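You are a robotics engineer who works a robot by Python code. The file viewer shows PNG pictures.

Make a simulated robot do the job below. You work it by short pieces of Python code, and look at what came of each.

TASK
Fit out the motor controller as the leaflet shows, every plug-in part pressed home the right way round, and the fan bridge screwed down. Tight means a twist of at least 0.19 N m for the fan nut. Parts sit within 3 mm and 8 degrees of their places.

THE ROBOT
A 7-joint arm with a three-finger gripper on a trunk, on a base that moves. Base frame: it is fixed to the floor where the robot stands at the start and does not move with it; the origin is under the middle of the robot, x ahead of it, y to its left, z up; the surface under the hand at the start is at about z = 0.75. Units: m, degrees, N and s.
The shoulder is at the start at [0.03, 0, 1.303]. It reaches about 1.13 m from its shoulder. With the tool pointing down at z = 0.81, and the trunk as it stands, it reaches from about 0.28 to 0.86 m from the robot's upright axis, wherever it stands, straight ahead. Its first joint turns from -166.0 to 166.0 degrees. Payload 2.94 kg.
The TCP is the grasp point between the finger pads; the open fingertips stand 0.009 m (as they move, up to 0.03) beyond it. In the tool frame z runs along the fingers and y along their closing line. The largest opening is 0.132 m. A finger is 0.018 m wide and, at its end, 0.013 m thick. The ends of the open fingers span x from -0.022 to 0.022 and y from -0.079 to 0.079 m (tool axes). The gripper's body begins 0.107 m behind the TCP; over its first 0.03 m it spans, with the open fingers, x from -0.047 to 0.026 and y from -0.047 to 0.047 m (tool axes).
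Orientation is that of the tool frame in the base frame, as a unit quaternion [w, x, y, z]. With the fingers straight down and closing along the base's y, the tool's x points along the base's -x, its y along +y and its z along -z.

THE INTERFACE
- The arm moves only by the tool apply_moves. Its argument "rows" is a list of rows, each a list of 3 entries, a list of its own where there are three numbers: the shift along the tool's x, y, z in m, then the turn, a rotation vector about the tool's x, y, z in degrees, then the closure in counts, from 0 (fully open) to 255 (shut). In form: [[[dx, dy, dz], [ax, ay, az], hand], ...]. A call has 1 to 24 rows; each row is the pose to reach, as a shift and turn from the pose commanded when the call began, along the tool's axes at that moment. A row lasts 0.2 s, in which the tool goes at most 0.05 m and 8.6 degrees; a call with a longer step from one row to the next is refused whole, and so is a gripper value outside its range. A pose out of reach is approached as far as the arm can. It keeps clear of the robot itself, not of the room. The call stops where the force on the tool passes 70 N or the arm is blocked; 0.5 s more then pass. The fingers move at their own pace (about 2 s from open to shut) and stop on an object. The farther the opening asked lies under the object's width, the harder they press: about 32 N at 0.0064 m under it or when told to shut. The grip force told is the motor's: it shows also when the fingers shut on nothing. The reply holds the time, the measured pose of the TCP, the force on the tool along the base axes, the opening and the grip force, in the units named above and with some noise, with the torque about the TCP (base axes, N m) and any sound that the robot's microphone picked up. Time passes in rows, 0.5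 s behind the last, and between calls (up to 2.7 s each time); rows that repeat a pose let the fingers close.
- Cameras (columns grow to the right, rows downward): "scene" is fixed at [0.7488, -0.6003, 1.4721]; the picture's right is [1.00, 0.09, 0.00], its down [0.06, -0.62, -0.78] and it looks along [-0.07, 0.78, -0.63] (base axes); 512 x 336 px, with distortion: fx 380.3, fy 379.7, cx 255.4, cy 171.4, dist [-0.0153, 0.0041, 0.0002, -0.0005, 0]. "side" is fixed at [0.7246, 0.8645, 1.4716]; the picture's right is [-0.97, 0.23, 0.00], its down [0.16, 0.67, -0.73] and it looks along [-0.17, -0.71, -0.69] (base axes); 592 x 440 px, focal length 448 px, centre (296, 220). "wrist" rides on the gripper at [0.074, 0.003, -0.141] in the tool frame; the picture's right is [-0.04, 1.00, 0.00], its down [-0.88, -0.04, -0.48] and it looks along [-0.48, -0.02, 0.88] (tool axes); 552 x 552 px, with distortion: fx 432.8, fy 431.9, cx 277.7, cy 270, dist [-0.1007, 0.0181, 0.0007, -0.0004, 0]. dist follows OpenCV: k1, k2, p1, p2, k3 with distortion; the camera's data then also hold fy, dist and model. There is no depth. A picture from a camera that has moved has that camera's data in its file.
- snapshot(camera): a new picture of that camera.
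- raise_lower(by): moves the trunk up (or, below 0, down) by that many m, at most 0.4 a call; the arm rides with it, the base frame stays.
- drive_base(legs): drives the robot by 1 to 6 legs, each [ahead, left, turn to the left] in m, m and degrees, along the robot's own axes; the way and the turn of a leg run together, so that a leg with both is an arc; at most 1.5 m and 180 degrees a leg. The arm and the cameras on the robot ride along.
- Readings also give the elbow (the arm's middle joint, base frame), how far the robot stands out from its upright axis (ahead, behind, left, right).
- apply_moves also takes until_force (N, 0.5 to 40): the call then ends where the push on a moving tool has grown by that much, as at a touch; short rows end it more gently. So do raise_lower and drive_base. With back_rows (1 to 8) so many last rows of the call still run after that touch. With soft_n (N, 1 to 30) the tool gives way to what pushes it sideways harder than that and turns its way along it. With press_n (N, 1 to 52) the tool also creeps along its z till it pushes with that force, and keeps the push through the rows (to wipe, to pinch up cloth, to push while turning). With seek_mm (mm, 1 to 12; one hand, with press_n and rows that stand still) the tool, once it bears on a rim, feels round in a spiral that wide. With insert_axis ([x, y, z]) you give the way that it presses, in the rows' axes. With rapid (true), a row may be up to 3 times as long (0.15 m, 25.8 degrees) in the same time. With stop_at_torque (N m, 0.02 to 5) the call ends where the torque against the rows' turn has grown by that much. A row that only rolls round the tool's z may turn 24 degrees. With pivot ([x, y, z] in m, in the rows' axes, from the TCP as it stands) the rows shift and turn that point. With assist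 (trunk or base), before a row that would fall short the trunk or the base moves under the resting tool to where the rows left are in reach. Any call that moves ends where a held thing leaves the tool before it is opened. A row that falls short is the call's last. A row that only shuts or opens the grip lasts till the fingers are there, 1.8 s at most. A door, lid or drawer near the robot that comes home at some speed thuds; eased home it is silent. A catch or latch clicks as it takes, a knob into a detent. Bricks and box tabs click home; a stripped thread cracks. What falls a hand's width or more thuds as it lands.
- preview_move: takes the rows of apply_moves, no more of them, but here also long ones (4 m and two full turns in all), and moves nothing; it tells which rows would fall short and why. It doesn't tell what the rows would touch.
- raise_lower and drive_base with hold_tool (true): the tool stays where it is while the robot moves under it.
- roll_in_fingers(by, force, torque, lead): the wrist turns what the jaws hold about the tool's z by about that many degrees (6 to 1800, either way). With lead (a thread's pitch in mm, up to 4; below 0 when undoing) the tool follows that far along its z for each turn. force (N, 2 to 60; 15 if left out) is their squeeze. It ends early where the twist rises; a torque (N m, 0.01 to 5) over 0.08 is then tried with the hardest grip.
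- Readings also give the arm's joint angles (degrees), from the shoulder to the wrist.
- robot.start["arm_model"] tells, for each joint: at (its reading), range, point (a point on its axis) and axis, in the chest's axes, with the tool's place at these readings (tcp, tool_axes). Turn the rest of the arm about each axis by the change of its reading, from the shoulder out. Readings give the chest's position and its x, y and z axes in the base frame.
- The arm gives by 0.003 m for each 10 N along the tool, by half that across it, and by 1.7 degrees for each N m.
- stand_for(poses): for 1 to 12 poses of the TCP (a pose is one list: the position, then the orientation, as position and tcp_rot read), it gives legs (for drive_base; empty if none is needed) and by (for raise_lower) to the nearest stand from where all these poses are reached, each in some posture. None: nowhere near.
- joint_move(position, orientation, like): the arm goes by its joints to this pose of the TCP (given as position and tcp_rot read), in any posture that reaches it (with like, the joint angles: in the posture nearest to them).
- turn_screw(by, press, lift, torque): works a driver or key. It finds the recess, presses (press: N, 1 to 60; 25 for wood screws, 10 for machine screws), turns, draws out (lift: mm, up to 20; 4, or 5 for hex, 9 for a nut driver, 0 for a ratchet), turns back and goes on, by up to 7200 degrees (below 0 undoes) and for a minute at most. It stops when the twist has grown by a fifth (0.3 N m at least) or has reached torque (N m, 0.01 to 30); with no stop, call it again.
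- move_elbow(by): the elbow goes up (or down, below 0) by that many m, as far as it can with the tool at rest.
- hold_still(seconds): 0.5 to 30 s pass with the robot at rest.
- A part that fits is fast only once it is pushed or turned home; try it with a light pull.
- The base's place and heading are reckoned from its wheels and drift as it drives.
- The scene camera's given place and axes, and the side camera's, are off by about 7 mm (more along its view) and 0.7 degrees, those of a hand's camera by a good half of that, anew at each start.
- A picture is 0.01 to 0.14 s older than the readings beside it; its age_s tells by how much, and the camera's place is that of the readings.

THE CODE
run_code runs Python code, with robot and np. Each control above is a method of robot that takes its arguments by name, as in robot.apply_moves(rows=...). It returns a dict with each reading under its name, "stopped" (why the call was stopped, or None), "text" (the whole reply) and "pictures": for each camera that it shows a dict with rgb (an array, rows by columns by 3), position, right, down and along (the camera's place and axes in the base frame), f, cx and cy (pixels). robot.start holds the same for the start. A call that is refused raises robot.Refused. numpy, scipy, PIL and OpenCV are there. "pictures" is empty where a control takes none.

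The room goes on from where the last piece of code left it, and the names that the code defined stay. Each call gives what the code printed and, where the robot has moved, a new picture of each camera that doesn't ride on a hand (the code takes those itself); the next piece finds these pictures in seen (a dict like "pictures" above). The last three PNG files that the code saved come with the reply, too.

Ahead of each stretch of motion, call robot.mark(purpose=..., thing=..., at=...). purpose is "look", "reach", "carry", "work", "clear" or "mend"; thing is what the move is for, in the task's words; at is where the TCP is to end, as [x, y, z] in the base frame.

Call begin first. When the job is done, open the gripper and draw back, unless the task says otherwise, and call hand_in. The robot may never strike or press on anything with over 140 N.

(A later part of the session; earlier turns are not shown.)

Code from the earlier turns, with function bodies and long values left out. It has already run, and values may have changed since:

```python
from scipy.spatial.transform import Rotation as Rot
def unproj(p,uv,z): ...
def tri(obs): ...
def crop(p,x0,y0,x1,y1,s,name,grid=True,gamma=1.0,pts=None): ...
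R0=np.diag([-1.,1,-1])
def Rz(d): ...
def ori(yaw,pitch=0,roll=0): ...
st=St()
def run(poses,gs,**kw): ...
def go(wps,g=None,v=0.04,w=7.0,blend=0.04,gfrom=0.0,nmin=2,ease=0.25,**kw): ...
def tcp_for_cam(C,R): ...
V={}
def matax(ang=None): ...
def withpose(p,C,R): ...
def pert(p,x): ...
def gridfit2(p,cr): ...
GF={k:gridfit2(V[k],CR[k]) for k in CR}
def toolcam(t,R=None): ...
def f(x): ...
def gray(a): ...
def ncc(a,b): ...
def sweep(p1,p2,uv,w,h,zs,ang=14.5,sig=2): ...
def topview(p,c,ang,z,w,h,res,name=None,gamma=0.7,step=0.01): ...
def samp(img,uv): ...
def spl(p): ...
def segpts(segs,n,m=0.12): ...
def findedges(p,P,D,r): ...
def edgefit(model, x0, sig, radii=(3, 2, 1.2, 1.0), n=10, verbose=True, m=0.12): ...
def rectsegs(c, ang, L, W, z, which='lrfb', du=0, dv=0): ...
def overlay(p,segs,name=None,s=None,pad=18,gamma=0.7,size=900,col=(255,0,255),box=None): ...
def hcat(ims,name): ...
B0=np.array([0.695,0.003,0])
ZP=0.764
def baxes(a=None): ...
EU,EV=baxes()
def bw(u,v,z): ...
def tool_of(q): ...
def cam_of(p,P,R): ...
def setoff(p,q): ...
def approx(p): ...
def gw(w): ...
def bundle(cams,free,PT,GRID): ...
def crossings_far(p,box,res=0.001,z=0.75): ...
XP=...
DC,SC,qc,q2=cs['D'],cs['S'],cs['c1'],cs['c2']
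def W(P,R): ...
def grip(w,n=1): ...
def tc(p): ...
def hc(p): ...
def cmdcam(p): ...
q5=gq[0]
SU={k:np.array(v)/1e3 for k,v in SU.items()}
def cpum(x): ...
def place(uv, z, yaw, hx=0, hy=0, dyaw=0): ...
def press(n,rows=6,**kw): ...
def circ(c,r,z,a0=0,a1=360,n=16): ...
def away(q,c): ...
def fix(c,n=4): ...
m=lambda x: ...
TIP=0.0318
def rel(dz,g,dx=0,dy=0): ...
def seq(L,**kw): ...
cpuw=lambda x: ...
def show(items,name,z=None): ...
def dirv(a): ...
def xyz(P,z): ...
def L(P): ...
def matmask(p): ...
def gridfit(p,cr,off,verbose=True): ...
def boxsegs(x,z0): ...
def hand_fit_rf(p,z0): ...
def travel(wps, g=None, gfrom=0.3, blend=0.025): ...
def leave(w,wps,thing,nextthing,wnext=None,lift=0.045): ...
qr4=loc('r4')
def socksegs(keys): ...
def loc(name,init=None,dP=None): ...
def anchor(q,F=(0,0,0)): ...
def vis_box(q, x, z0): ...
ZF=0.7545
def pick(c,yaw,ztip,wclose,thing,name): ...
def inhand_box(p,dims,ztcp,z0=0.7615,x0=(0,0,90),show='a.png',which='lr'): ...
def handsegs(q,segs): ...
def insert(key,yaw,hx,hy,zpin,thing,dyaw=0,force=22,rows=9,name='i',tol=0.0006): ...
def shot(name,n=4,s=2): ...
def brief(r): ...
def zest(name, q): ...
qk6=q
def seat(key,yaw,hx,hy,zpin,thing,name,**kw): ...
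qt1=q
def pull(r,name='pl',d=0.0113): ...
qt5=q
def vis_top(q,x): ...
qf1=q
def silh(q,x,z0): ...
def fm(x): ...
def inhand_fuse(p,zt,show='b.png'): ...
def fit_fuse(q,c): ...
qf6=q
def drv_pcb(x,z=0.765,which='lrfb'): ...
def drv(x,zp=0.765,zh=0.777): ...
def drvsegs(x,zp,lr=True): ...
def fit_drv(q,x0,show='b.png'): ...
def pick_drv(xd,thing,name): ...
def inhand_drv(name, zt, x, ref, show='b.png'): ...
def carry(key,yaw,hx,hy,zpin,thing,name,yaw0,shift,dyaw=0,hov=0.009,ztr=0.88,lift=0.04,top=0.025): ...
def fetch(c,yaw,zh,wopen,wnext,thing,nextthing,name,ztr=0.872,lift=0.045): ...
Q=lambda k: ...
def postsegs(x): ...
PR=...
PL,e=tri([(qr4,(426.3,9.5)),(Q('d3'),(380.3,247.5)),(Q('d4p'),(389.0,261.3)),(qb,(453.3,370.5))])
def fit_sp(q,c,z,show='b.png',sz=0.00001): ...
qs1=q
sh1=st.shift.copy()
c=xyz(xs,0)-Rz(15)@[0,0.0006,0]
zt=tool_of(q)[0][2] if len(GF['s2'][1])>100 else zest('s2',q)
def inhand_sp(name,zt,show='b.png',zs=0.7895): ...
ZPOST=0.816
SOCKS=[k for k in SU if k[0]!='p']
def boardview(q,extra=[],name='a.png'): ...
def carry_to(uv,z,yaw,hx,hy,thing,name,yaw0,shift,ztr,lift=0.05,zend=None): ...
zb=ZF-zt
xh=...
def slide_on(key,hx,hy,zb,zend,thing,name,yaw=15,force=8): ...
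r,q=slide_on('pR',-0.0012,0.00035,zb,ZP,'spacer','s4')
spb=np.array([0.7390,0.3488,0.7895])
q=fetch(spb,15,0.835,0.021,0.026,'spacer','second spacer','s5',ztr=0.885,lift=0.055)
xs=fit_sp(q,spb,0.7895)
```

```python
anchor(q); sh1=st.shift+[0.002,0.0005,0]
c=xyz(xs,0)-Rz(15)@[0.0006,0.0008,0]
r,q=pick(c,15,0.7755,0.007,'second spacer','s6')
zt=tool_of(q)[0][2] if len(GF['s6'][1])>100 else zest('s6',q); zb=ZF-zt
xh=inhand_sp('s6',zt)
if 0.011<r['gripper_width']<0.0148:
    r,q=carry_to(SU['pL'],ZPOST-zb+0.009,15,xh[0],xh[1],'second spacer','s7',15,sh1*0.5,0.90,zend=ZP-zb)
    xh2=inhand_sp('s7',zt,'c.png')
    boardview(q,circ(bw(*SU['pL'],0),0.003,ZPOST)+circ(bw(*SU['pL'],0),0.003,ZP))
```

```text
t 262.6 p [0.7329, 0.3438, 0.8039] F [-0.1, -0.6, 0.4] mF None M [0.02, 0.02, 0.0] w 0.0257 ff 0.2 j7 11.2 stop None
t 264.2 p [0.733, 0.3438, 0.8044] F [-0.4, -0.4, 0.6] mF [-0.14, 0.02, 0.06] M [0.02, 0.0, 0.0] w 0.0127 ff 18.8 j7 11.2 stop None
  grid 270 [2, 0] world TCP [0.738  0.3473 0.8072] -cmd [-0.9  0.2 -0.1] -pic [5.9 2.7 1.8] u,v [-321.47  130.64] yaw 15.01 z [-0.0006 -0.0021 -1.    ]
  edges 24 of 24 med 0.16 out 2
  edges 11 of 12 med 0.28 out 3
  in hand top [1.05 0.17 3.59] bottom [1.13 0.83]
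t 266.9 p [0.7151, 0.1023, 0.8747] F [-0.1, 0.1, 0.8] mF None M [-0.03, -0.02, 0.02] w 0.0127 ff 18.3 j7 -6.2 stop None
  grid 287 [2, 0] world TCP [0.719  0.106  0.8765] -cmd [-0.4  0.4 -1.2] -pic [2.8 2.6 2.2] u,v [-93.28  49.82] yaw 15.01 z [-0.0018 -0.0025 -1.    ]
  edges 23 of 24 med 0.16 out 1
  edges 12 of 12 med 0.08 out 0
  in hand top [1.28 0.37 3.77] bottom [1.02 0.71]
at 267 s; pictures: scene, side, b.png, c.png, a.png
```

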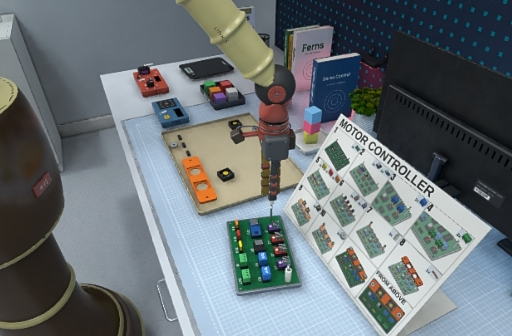

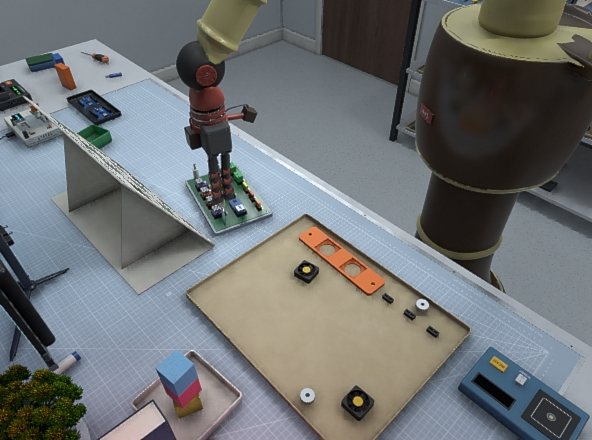

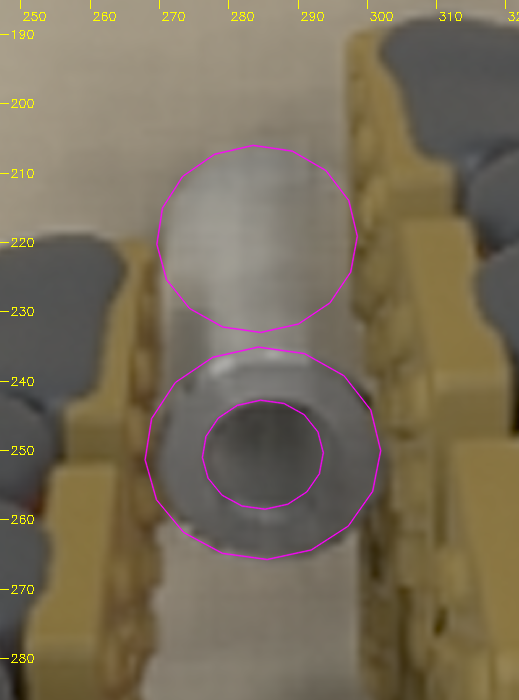

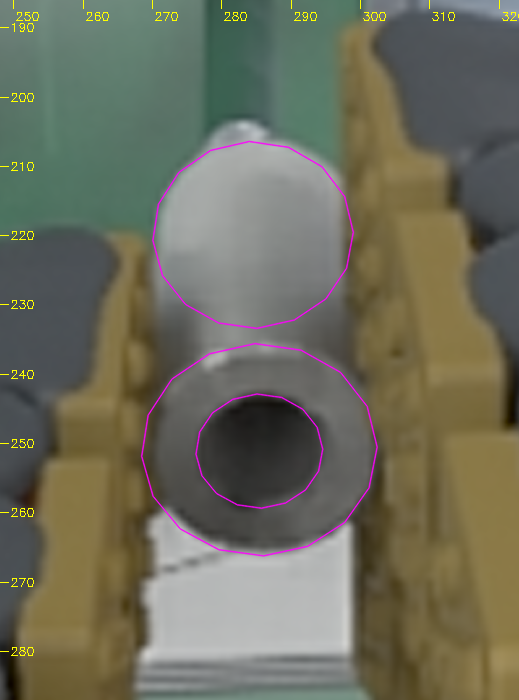

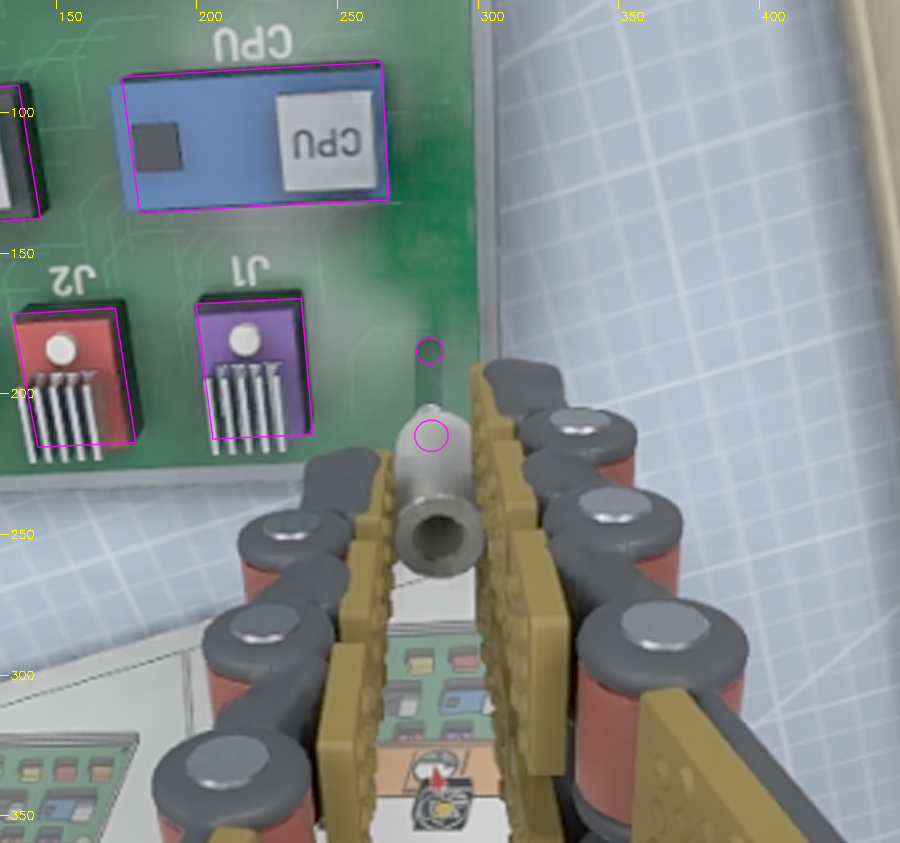

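```python
anchor(q)
r,q=slide_on('pL',0.0011,0.00055,zb,ZP,'second spacer','s8')
boardview(q,circ(bw(*SU['pL'],0),0.003,ZPOST)+circ(bw(*SU['pL'],0),0.007,ZP)+circ(bw(*SU['pL'],0),0.007,ZP+0.035))
qs8=q; rs8=r
h2,e=tri([(qf1,(304.3,123.0)),(qt5,(491.3,108.0)),(qk6,(44.5,135.3)),(qt1,(535,263.2)),(DC,(372.4,283.2))]); print(h2,e)
bc=(XP['bh1']+XP['bh2'])/2; d=XP['bh2']-XP['bh1']; bang=np.degrees(np.arctan2(d[1],d[0])); print(bc,bang,np.linalg.norm(d))
o1=topview(qf1,bc+dirv(bang)*0.07,bang,0.7615,0.07,0.11,0.00013); o2=topview(qt5,bc+dirv(bang)*0.05,bang,0.7615,0.07,0.14,0.00013); o3=topview(DC,bc,bang,0.7615,0.08,0.25,0.00023)
hcat([o1,o2,o3],'b.png')
```

```text
t 267.6 p [0.7159, 0.1023, 0.8694] F [-0.4, -0.4, -0.1] mF None M [-0.04, 0.02, -0.02] w 0.0127 ff 18.4 j7 -6.4 stop None
  grid 280 [2, 0] world TCP [0.7192 0.1047 0.8721] -cmd [-0.2 -0.6  1.5] -pic [3.5 3.6 3.6] u,v [-91.93  49.72] yaw 14.99 z [-0.0027 -0.0023 -1.    ]
  error mm [-0.37 -0.72]
t 270.7 p [0.7157, 0.1001, 0.8139] F [-1.7, -0.2, 2.1] mF None M [0.01, 0.02, 0.0] w 0.0127 ff 18.3 j7 -7.0 stop None
  grid 179 [2, 0] world TCP [0.7193 0.1052 0.8171] -cmd [-0.2 -0.   0.4] -pic [3.  3.1 1.6] u,v [-92.46  49.91] yaw 14.97 z [ 0.0056  0.0045 -1.    ]
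  lower end at 0.7644
[0.4505 0.3461 0.7625] [array([-0.2,  0.2]), array([ 0.5, -1.2]), array([0.6, 0.3]), array([-1.2,  0.3]), array([ 0.1, -0.2])]
[0.4935 0.2628 0.7615] 117.58762350210756 0.18697917679439216
at 271 s; pictures: scene, side, a.png, b.png
```

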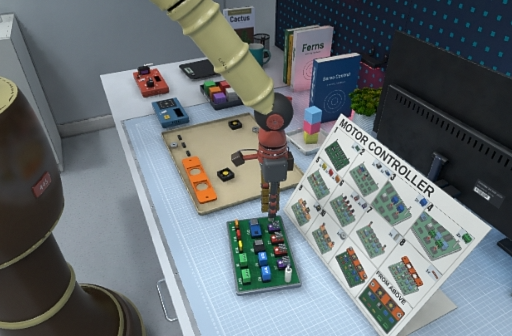

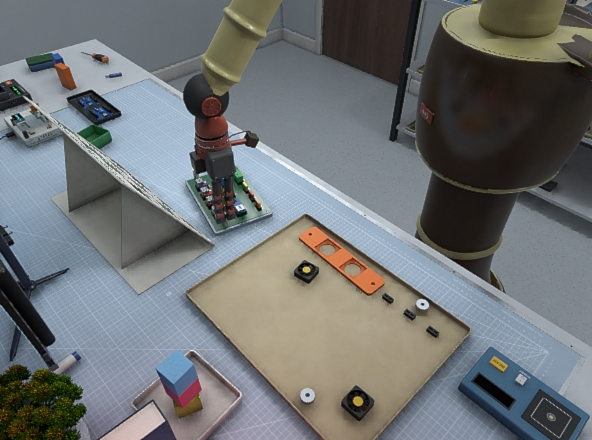

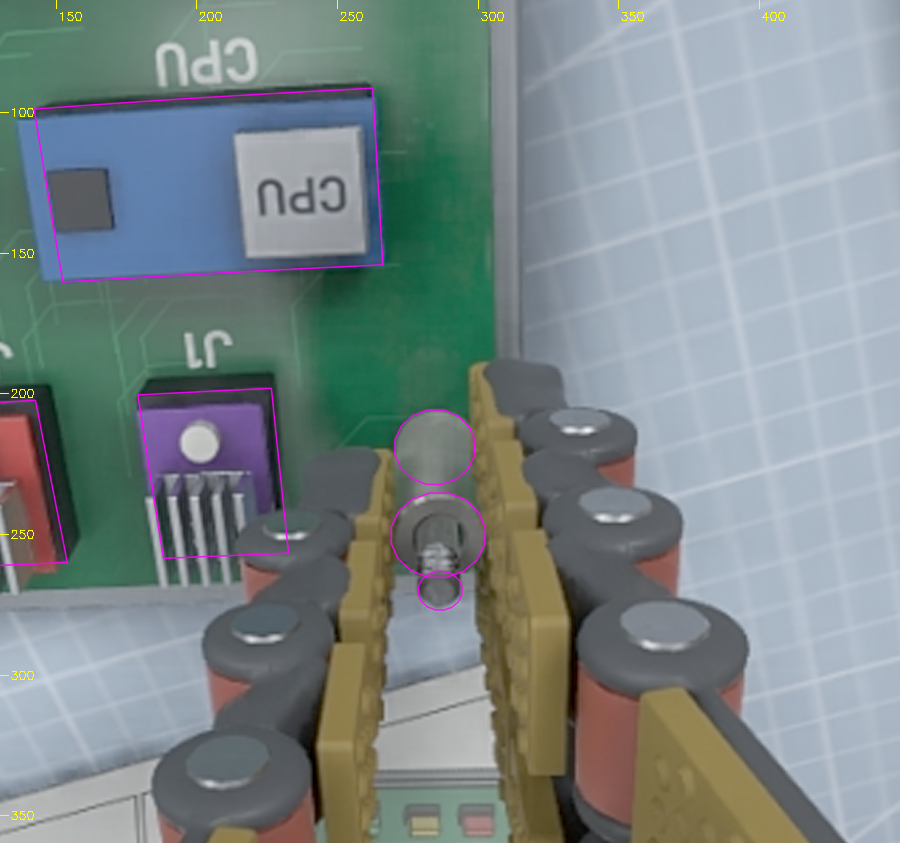

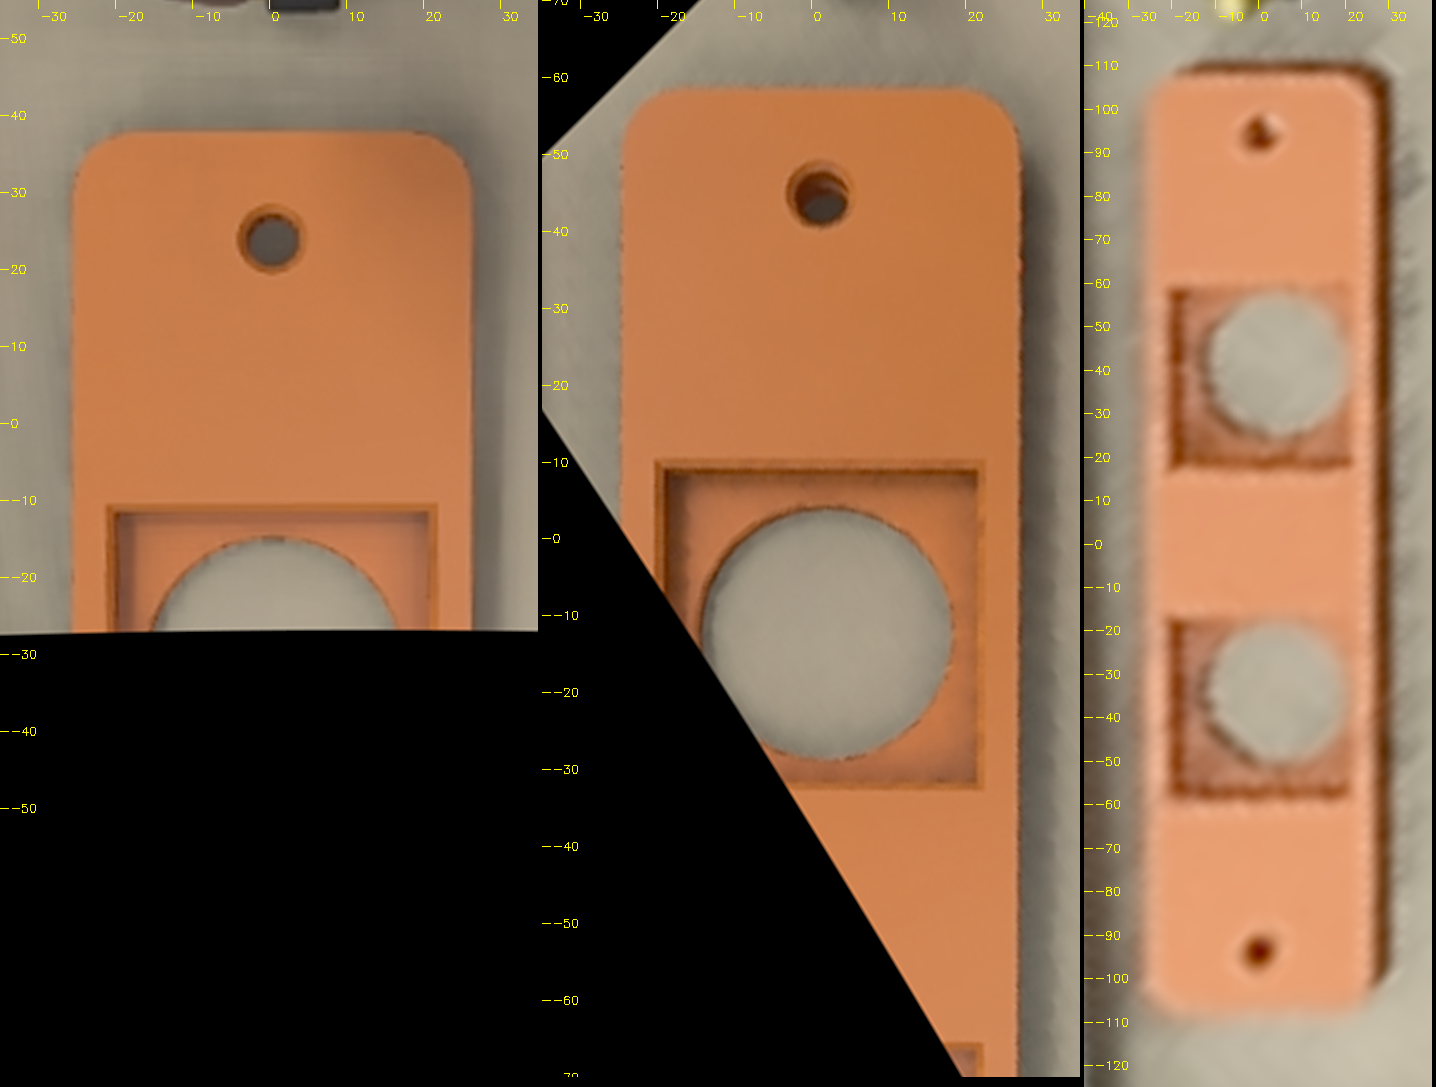

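```python
o1=topview(qf1,bc+dirv(bang)*0.08+dirv(bang+90)*0.025,bang,0.7615,0.07,0.09,0.00011,gamma=0.8); o3=topview(DC,bc+dirv(bang+90)*0.02,bang,0.7615,0.10,0.25,0.00028,gamma=0.8); o2=topview(SC,bc+dirv(bang+90)*0.02,bang,0.7615,0.10,0.25,0.00028,gamma=0.8)
hcat([o1,o2,o3],'a.png')
hcat([crop(qf1,350,0,440,130,7,None,gamma=0.8),crop(qs1,140,0,260,130,7,None,gamma=0.8)],'b.png')
# tray corners seen by the hand camera
print(unproj(qf1,[(421.5,5),(413,150),(405,280)],0.7615))
print(unproj(qf6,[(419,5),(409,150),(400,280)],0.7615))
print(unproj(qr4 if False else q5,[(503,334),(520,345),(521,400)],0.7615))
crop(q5,440,320,552,460,8,'c.png',gamma=0.8)
```

```text
[[0.4307 0.2798 0.7615]
 [0.3989 0.3327 0.7615]
 [0.3614 0.3927 0.7615]]
[[0.4046 0.3261 0.7615]
 [0.3737 0.3788 0.7615]
 [0.3371 0.4386 0.7615]]
[[0.5398 0.1098 0.7615]
 [0.5252 0.1152 0.7615]
 [0.5016 0.157  0.7615]]
at 271 s; pictures: a.png, b.png, c.png
```

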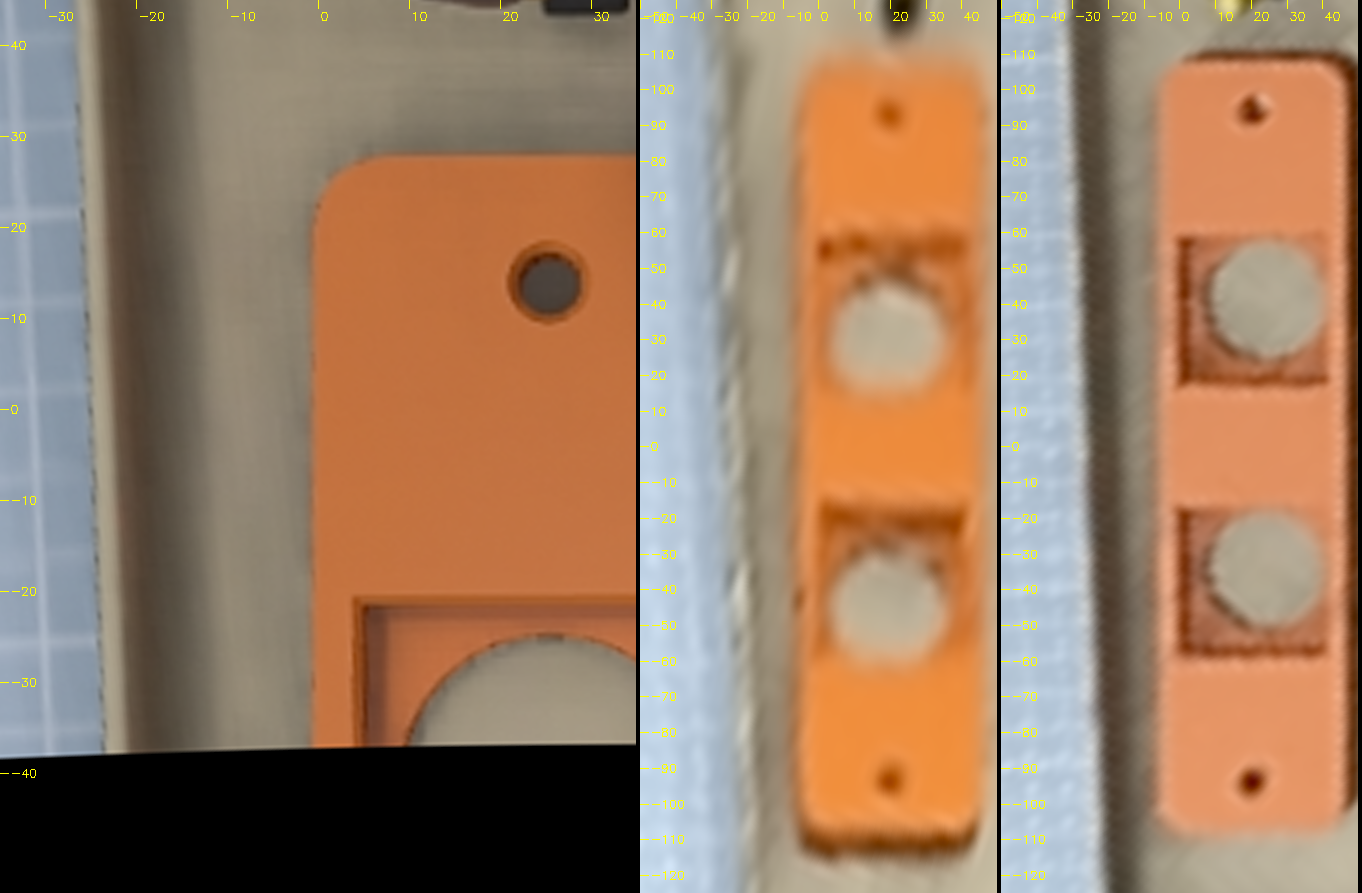

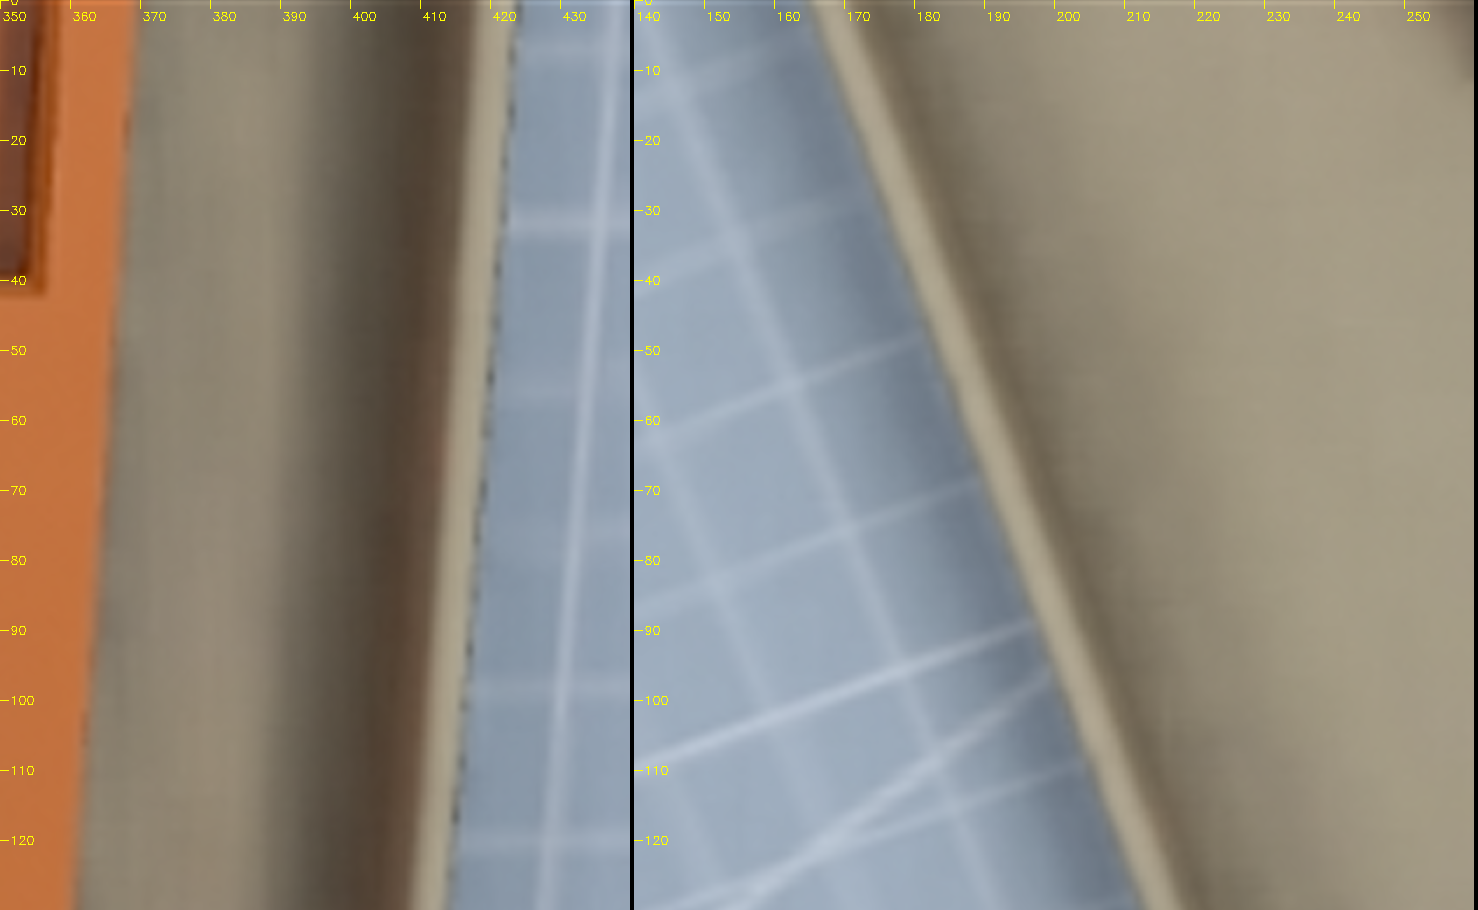

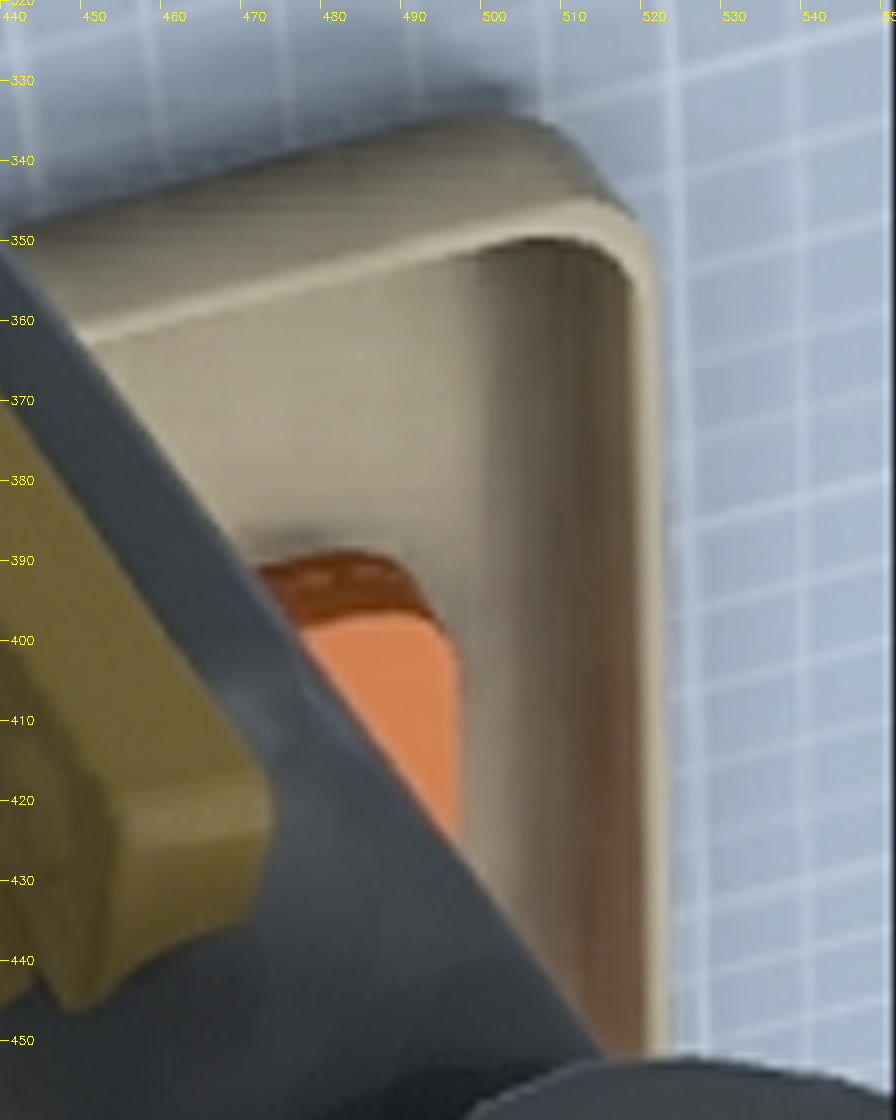

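```python
anchor(qs8,[-1.0,0,1.5]); st.p=st.p+[0.002,0.0015,0]
byaw=bang-180
gp=bc+dirv(bang)*0.05
q=fetch(gp,byaw,0.806,0.021,0.056,'second spacer','fan bridge','b2',ztr=0.875,lift=0.05)
def brsegs(x,z,far=True):
    # x: centre, heading of the long axis away from the camera
    c=xyz(x,0); e=dirv(x[2]); n=dirv(x[2]+90); P=lambda s,t:xyz(c+e*s+n*t,z)
    S=[(P(-0.098,sg*0.026),P(-0.078,sg*0.026)) for sg in (-1,1)]
    S+=circ(P(-0.094,0),0.0045,z,n=8)
    if far: S+=circ(P(0.094,0),0.0045,z,n=6)+[(P(0.108,-0.016),P(0.108,0.016))]+[(P(0.06,sg*0.026),P(0.098,sg*0.026)) for sg in (-1,1)]
    return S
def brdraw(x,z):
    c=xyz(x,0); e=dirv(x[2])
    return rectsegs(x[:2],x[2],0.052,0.216,z)+sum([rectsegs(x[:2],x[2],0.043,0.043,z,dv=s) for s in (-0.038,0.038)],[])+circ(c+e*0.094,0.0045,z)+circ(c-e*0.094,0.0045,z)
xb=edgefit(lambda x:[(q,brsegs(x,0.7617))],[bc[0],bc[1],byaw],[.003,.003,1.5],n=4,radii=(4,2,1,1)); print(xb,bc,byaw)
overlay(q,brdraw(xb,0.7617),'b.png',box=(130,80,440,480),size=1300,gamma=0.7); pass
```

```text
t 272.3 p [0.716, 0.102, 0.8136] F [-0.7, 0.7, 0.1] mF [-0.34, 0.2, 0.68] M [0.03, 0.0, 0.02] w 0.0208 ff 0.1 j7 -7.0 stop None
t 276.0 p [0.4643, 0.3014, 0.802] F [-0.1, -1.2, -0.6] mF None M [-0.01, 0.0, 0.02] w 0.0556 ff 0.2 j7 97.3 stop None
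  grid 104 [2, 0] world TCP [0.4696 0.3079 0.8056] -cmd [-0.8  0.8 -0.4] -pic [3.7 5.4 1.8] u,v [-352.82 -138.84] yaw -62.20 z [ 0.0012 -0.0002 -1.    ]
  edges 72 of 76 med 0.32 out 4
[  0.4941   0.2624 -62.4907] [0.4935 0.2628 0.7615] -62.41237649789244
at 276 s; pictures: scene, side, w.png, b.png
```

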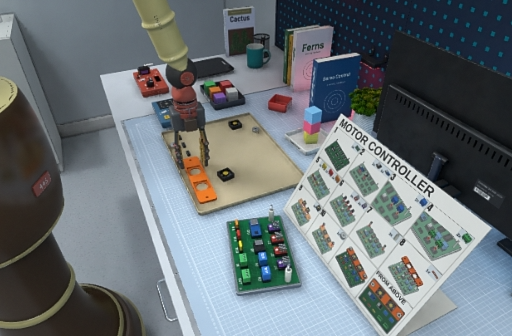

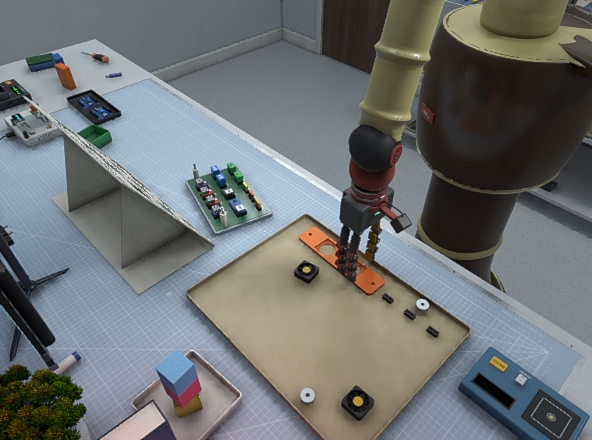

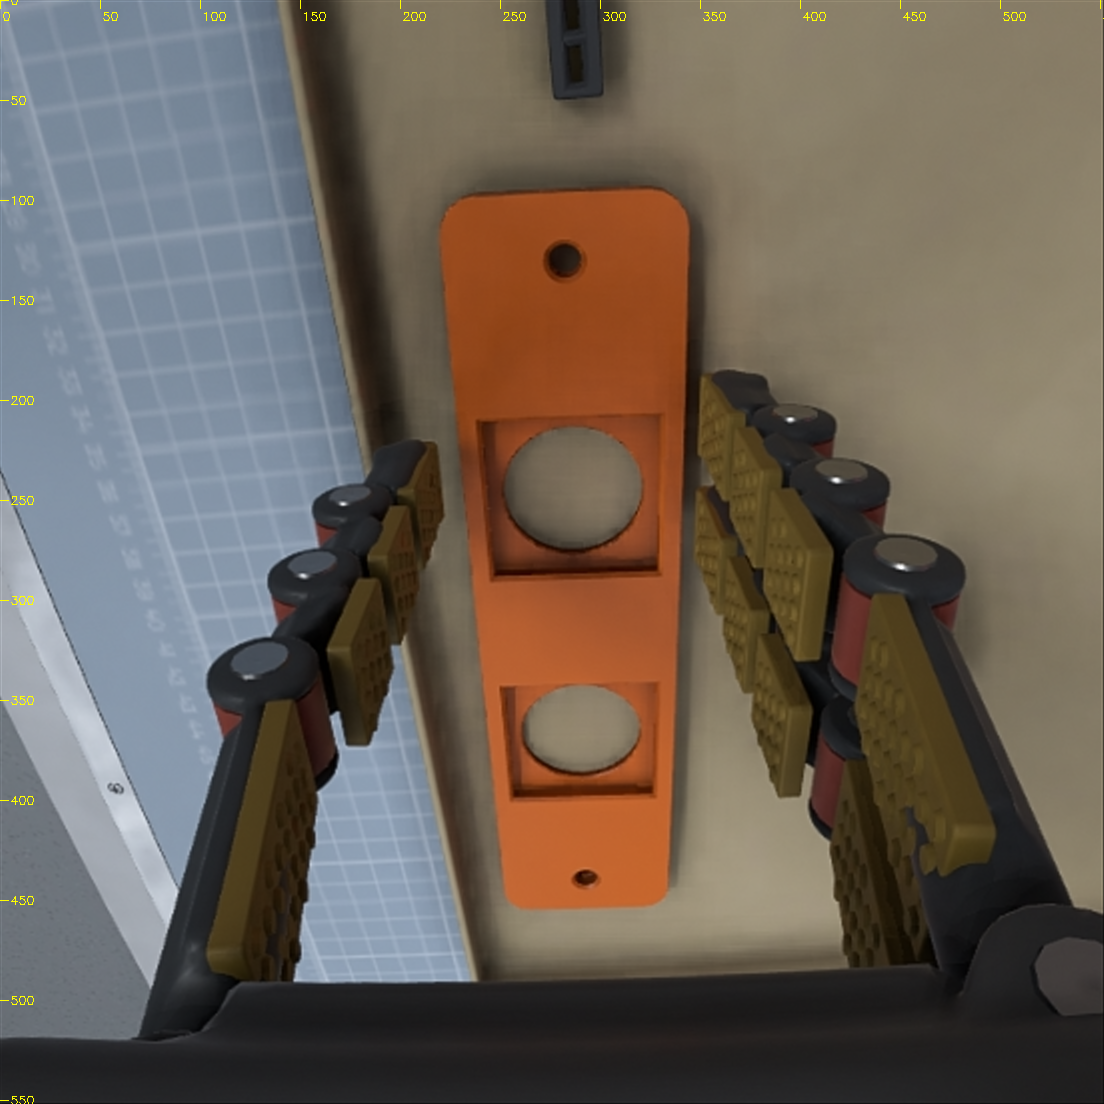

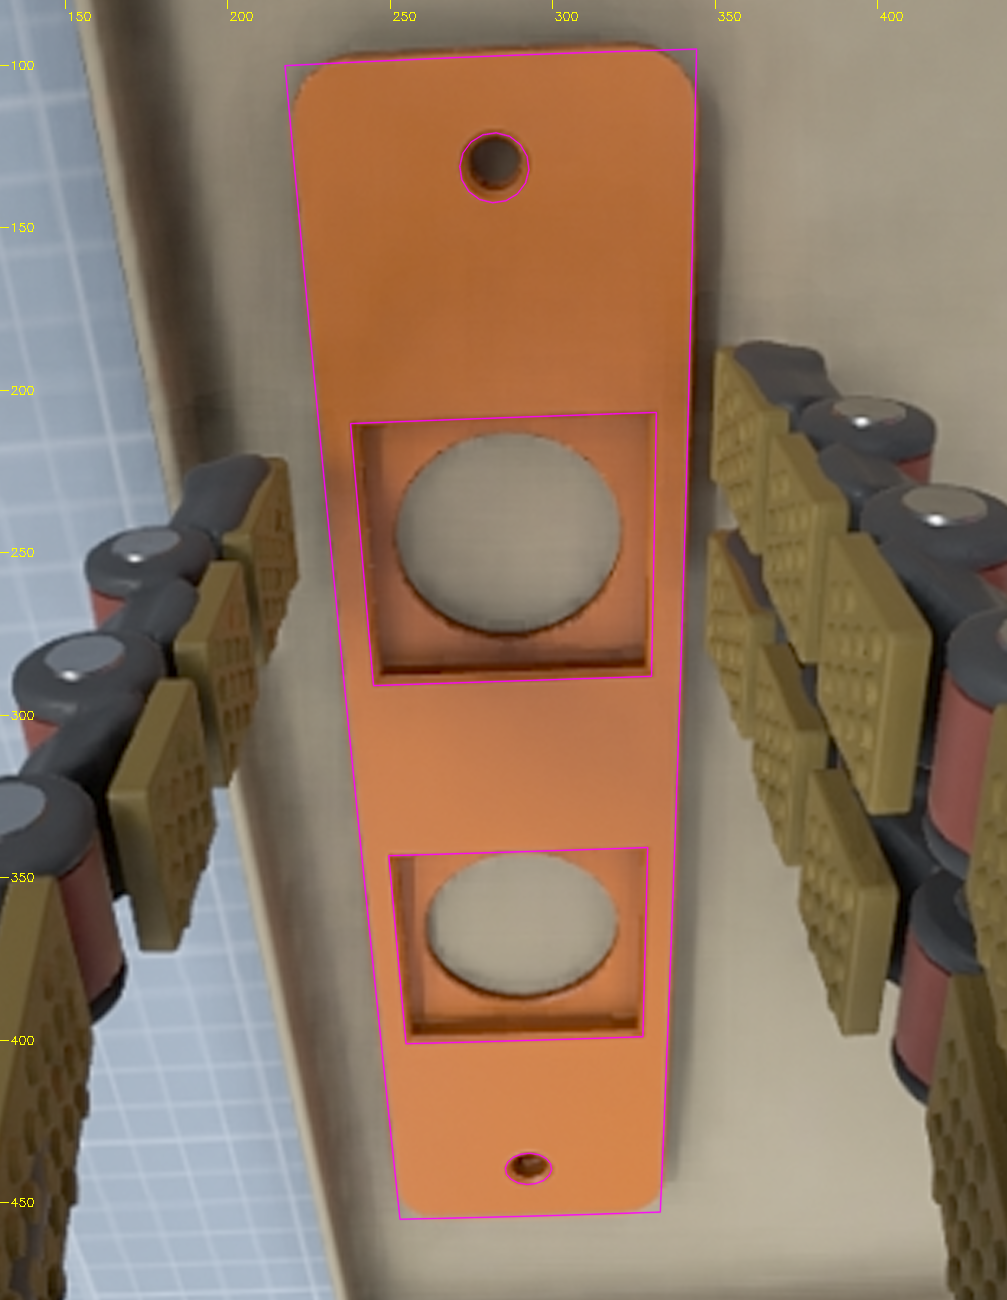

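```python
qb2=q; anchor(q); sh1=st.shift+[0.002,0.0015,0]
def br6(x,draw=False,L=0.094):
    # x: centre of the top face, then roll, pitch, yaw in degrees
    R=Rot.from_euler('xyz',x[3:6],degrees=True).as_matrix(); P=lambda s,t,z=0:x[:3]+R@[s,t,z]
    S=[(P(a,sg*0.026),P(b,sg*0.026)) for sg in (-1,1) for a,b in ((-0.098,-0.078),(0.02,0.06),(0.06,0.098))]
    S+=[(P(0.108,-0.016),P(0.108,0.016))]
    for s in (-0.038,0.038): S+=[(P(s+a,-0.018),P(s+a,0.018)) for a in (-0.0215,0.0215)]
    t=np.radians(np.linspace(0,360,9))
    for s in (-L,L): S+=[(P(s+0.0045*np.cos(t[i]),0.0045*np.sin(t[i])),P(s+0.0045*np.cos(t[i+1]),0.0045*np.sin(t[i+1]))) for i in range(8)]
    return S
def br_hole(x,s,z=0): return x[:3]+Rot.from_euler('xyz',x[3:6],degrees=True).as_matrix()@[s,0,z]
xw=edgefit(lambda x:[(qb2,br6(x))],[xb[0],xb[1],0.7617,0,0,xb[2]],[.002,.002,.002,.3,.3,1],n=4,radii=(2,1.2,1)); print(xw)
c=xyz(xw,0)-dirv(xw[5])*0.05+dirv(xw[5]+90)*0.0003
tg=xyz(c,0.7567+TIP); R=ori(xw[5])
robot.mark(purpose='reach',thing='fan bridge',at=L(tg))
r=go([(tg+[0,0,0.011],R),(tg,R)],v=0.005,blend=0.002,until_force=6)
shot('b3',s=0); q=loc('b3')
zt=tool_of(q)[0][2]
xh=edgefit(lambda x:[(hc(V['b3']),br6(x))],[0.05,0,0.7617-zt,0,0,0],[.002,.002,.001,.3,.3,1],n=4,radii=(4,2,1.2,1)); print(xh)
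if not r['stopped']:
    r=grip(0.042); shot('b4',s=0); q=loc('b4')
    xh=edgefit(lambda x:[(hc(V['b4']),br6(x))],xh,[.002,.002,.001,.3,.3,1],n=4,radii=(4,2,1.2,1)); print(xh)
    overlay(hc(V['b4']),br6(xh),'b.png',box=(130,80,440,490),size=1200,gamma=0.7)
```

```text
edges 108 of 108 med 0.25 out 8
[  0.4942   0.2624   0.7616   0.0432  -0.063  -62.524 ]
t 277.7 p [0.4671, 0.3007, 0.7846] F [-0.1, -0.5, -0.5] mF None M [0.02, 0.06, 0.04] w 0.0556 ff 0.1 j7 97.3 stop None
  grid 85 [2, 0] world TCP [0.4718 0.3068 0.7882] -cmd [ 0.4 -0.1 -0.3] -pic [4.1 6.1 2. ] u,v [-351.2  -136.92] yaw -62.61 z [ 0.001   0.0002 -1.    ]
  edges 106 of 108 med 0.26 out 7
[ 0.0497 -0.0005 -0.0264 -0.1064 -0.0326  0.1625]
t 278.6 p [0.4671, 0.3008, 0.785] F [0.2, -0.3, 0.8] mF [0.06, 0.16, 0.32] M [-0.19, -0.06, -0.01] w 0.0515 ff 30.1 j7 97.4 stop None
  grid 86 [2, 0] world TCP [0.472  0.3069 0.7884] -cmd [ 0.5  0.1 -0.1] -pic [4.3 6.1 1.8] u,v [-351.27 -136.77] yaw -62.61 z [-0.0001 -0.0014 -1.    ]
  edges 105 of 108 med 0.29 out 5
[ 0.0498 -0.0004 -0.0262  0.3133  0.0341 -0.1731]
at 279 s; pictures: scene, side, b.png
```

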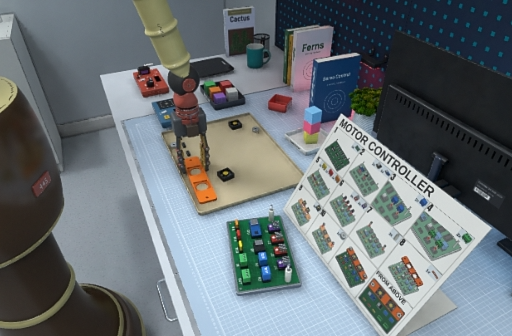

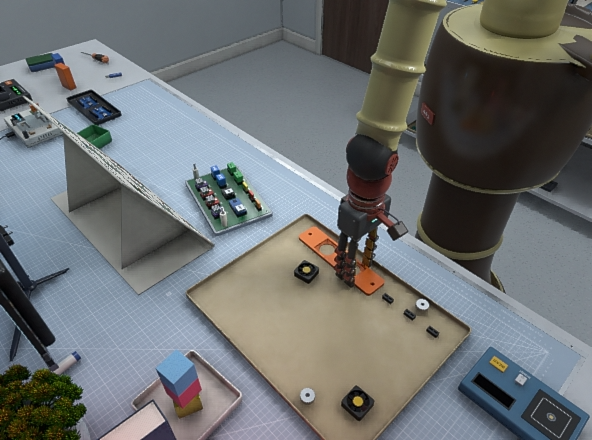

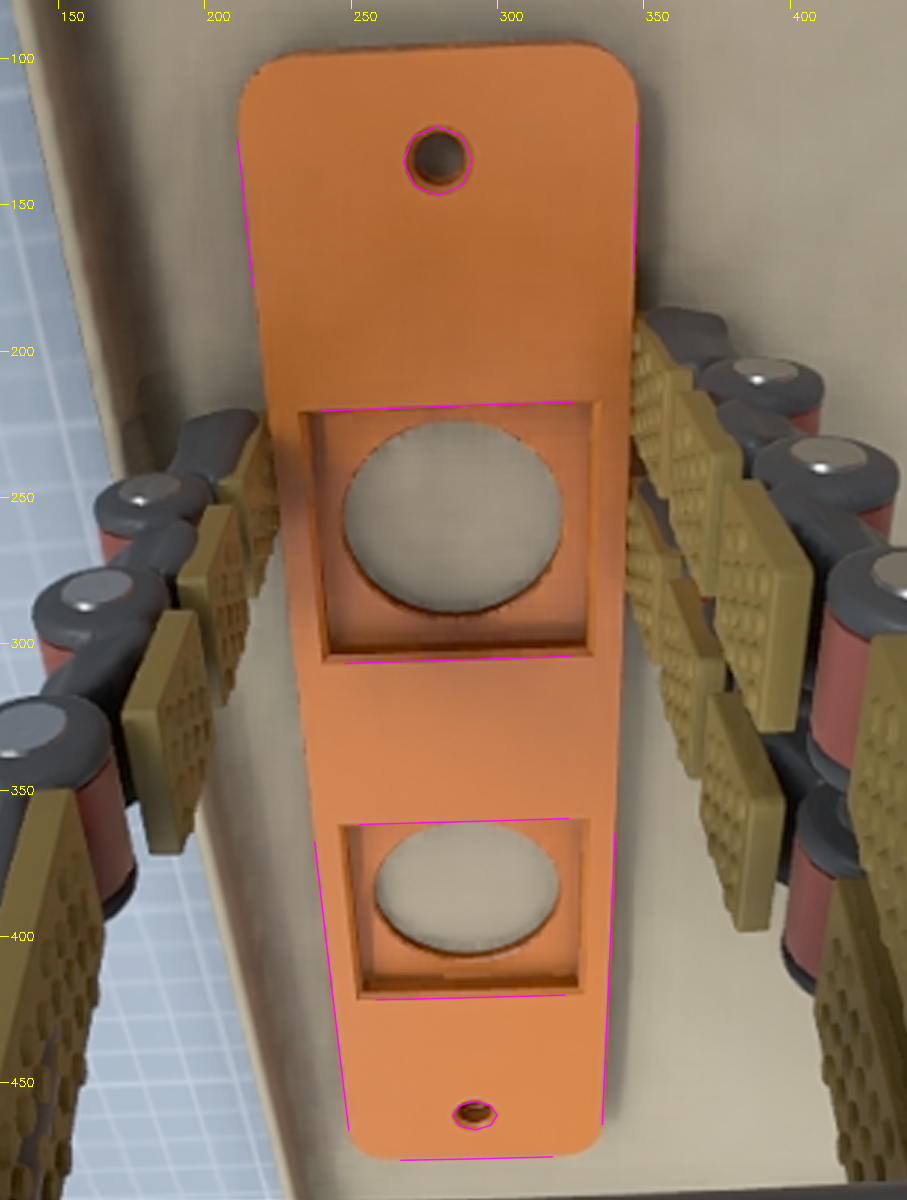

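```python
BC=(SU['pL']+SU['pR'])/2; zb=xh[2]-0.007
r,q=carry_to(BC,ZPOST-zb+0.008,-75+0.17,xh[0],xh[1],'fan bridge','b5',xw[5],sh1*0.7,0.88,lift=0.04,zend=0.799-zb)
def brstate(name,q,xh,show='b.png'):
    xh=edgefit(lambda x:[(hc(V[name]),br6(x))],xh,[.002,.002,.002,.5,1.0,1],n=4,radii=(4,2,1.2,1)); print('  in hand',xh)
    P,R=tool_of(q); M=R@R0.T; out=[]
    for s,k in ((-0.094,'pL'),(0.094,'pR')):
        H=P+M@br_hole(xh,s,-0.007); d=H-bw(*SU[k],0); out.append(H); print('  ',k,'du,dv mm',np.round([d@EU*1e3,d@EV*1e3],2),'underside z %.4f'%H[2])
    if show: overlay(q,handsegs(q,br6(xh))+sum([circ(bw(*SU[k],0),0.003,ZPOST) for k in ('pL','pR')],[]),show,box=(130,80,440,490),size=1200,gamma=0.7)
    return xh,out
xh,H=brstate('b5',q,xh)
```

```text
t 282.0 p [0.7272, 0.0596, 0.8539] F [-0.1, 0.8, -0.8] mF None M [0.08, 0.0, 0.04] w 0.0515 ff 29.4 j7 79.5 stop None
  grid 327 [2, 0] world TCP [0.7308 0.063  0.8572] -cmd [-1.2 -0.3 -0. ] -pic [3.6 4.3 3. ] u,v [-48.73  50.09] yaw -74.82 z [ 0.0028 -0.0002 -1.    ]
  edges 107 of 108 med 0.24 out 8
  in hand [ 0.05   -0.0003 -0.0264  0.4824  0.0205 -0.1392]
   pL du,dv mm [ 0.29 -1.22] underside z 0.8238
   pR du,dv mm [ 0.19 -0.98] underside z 0.8239
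at 282 s; pictures: scene, side, b.png
```

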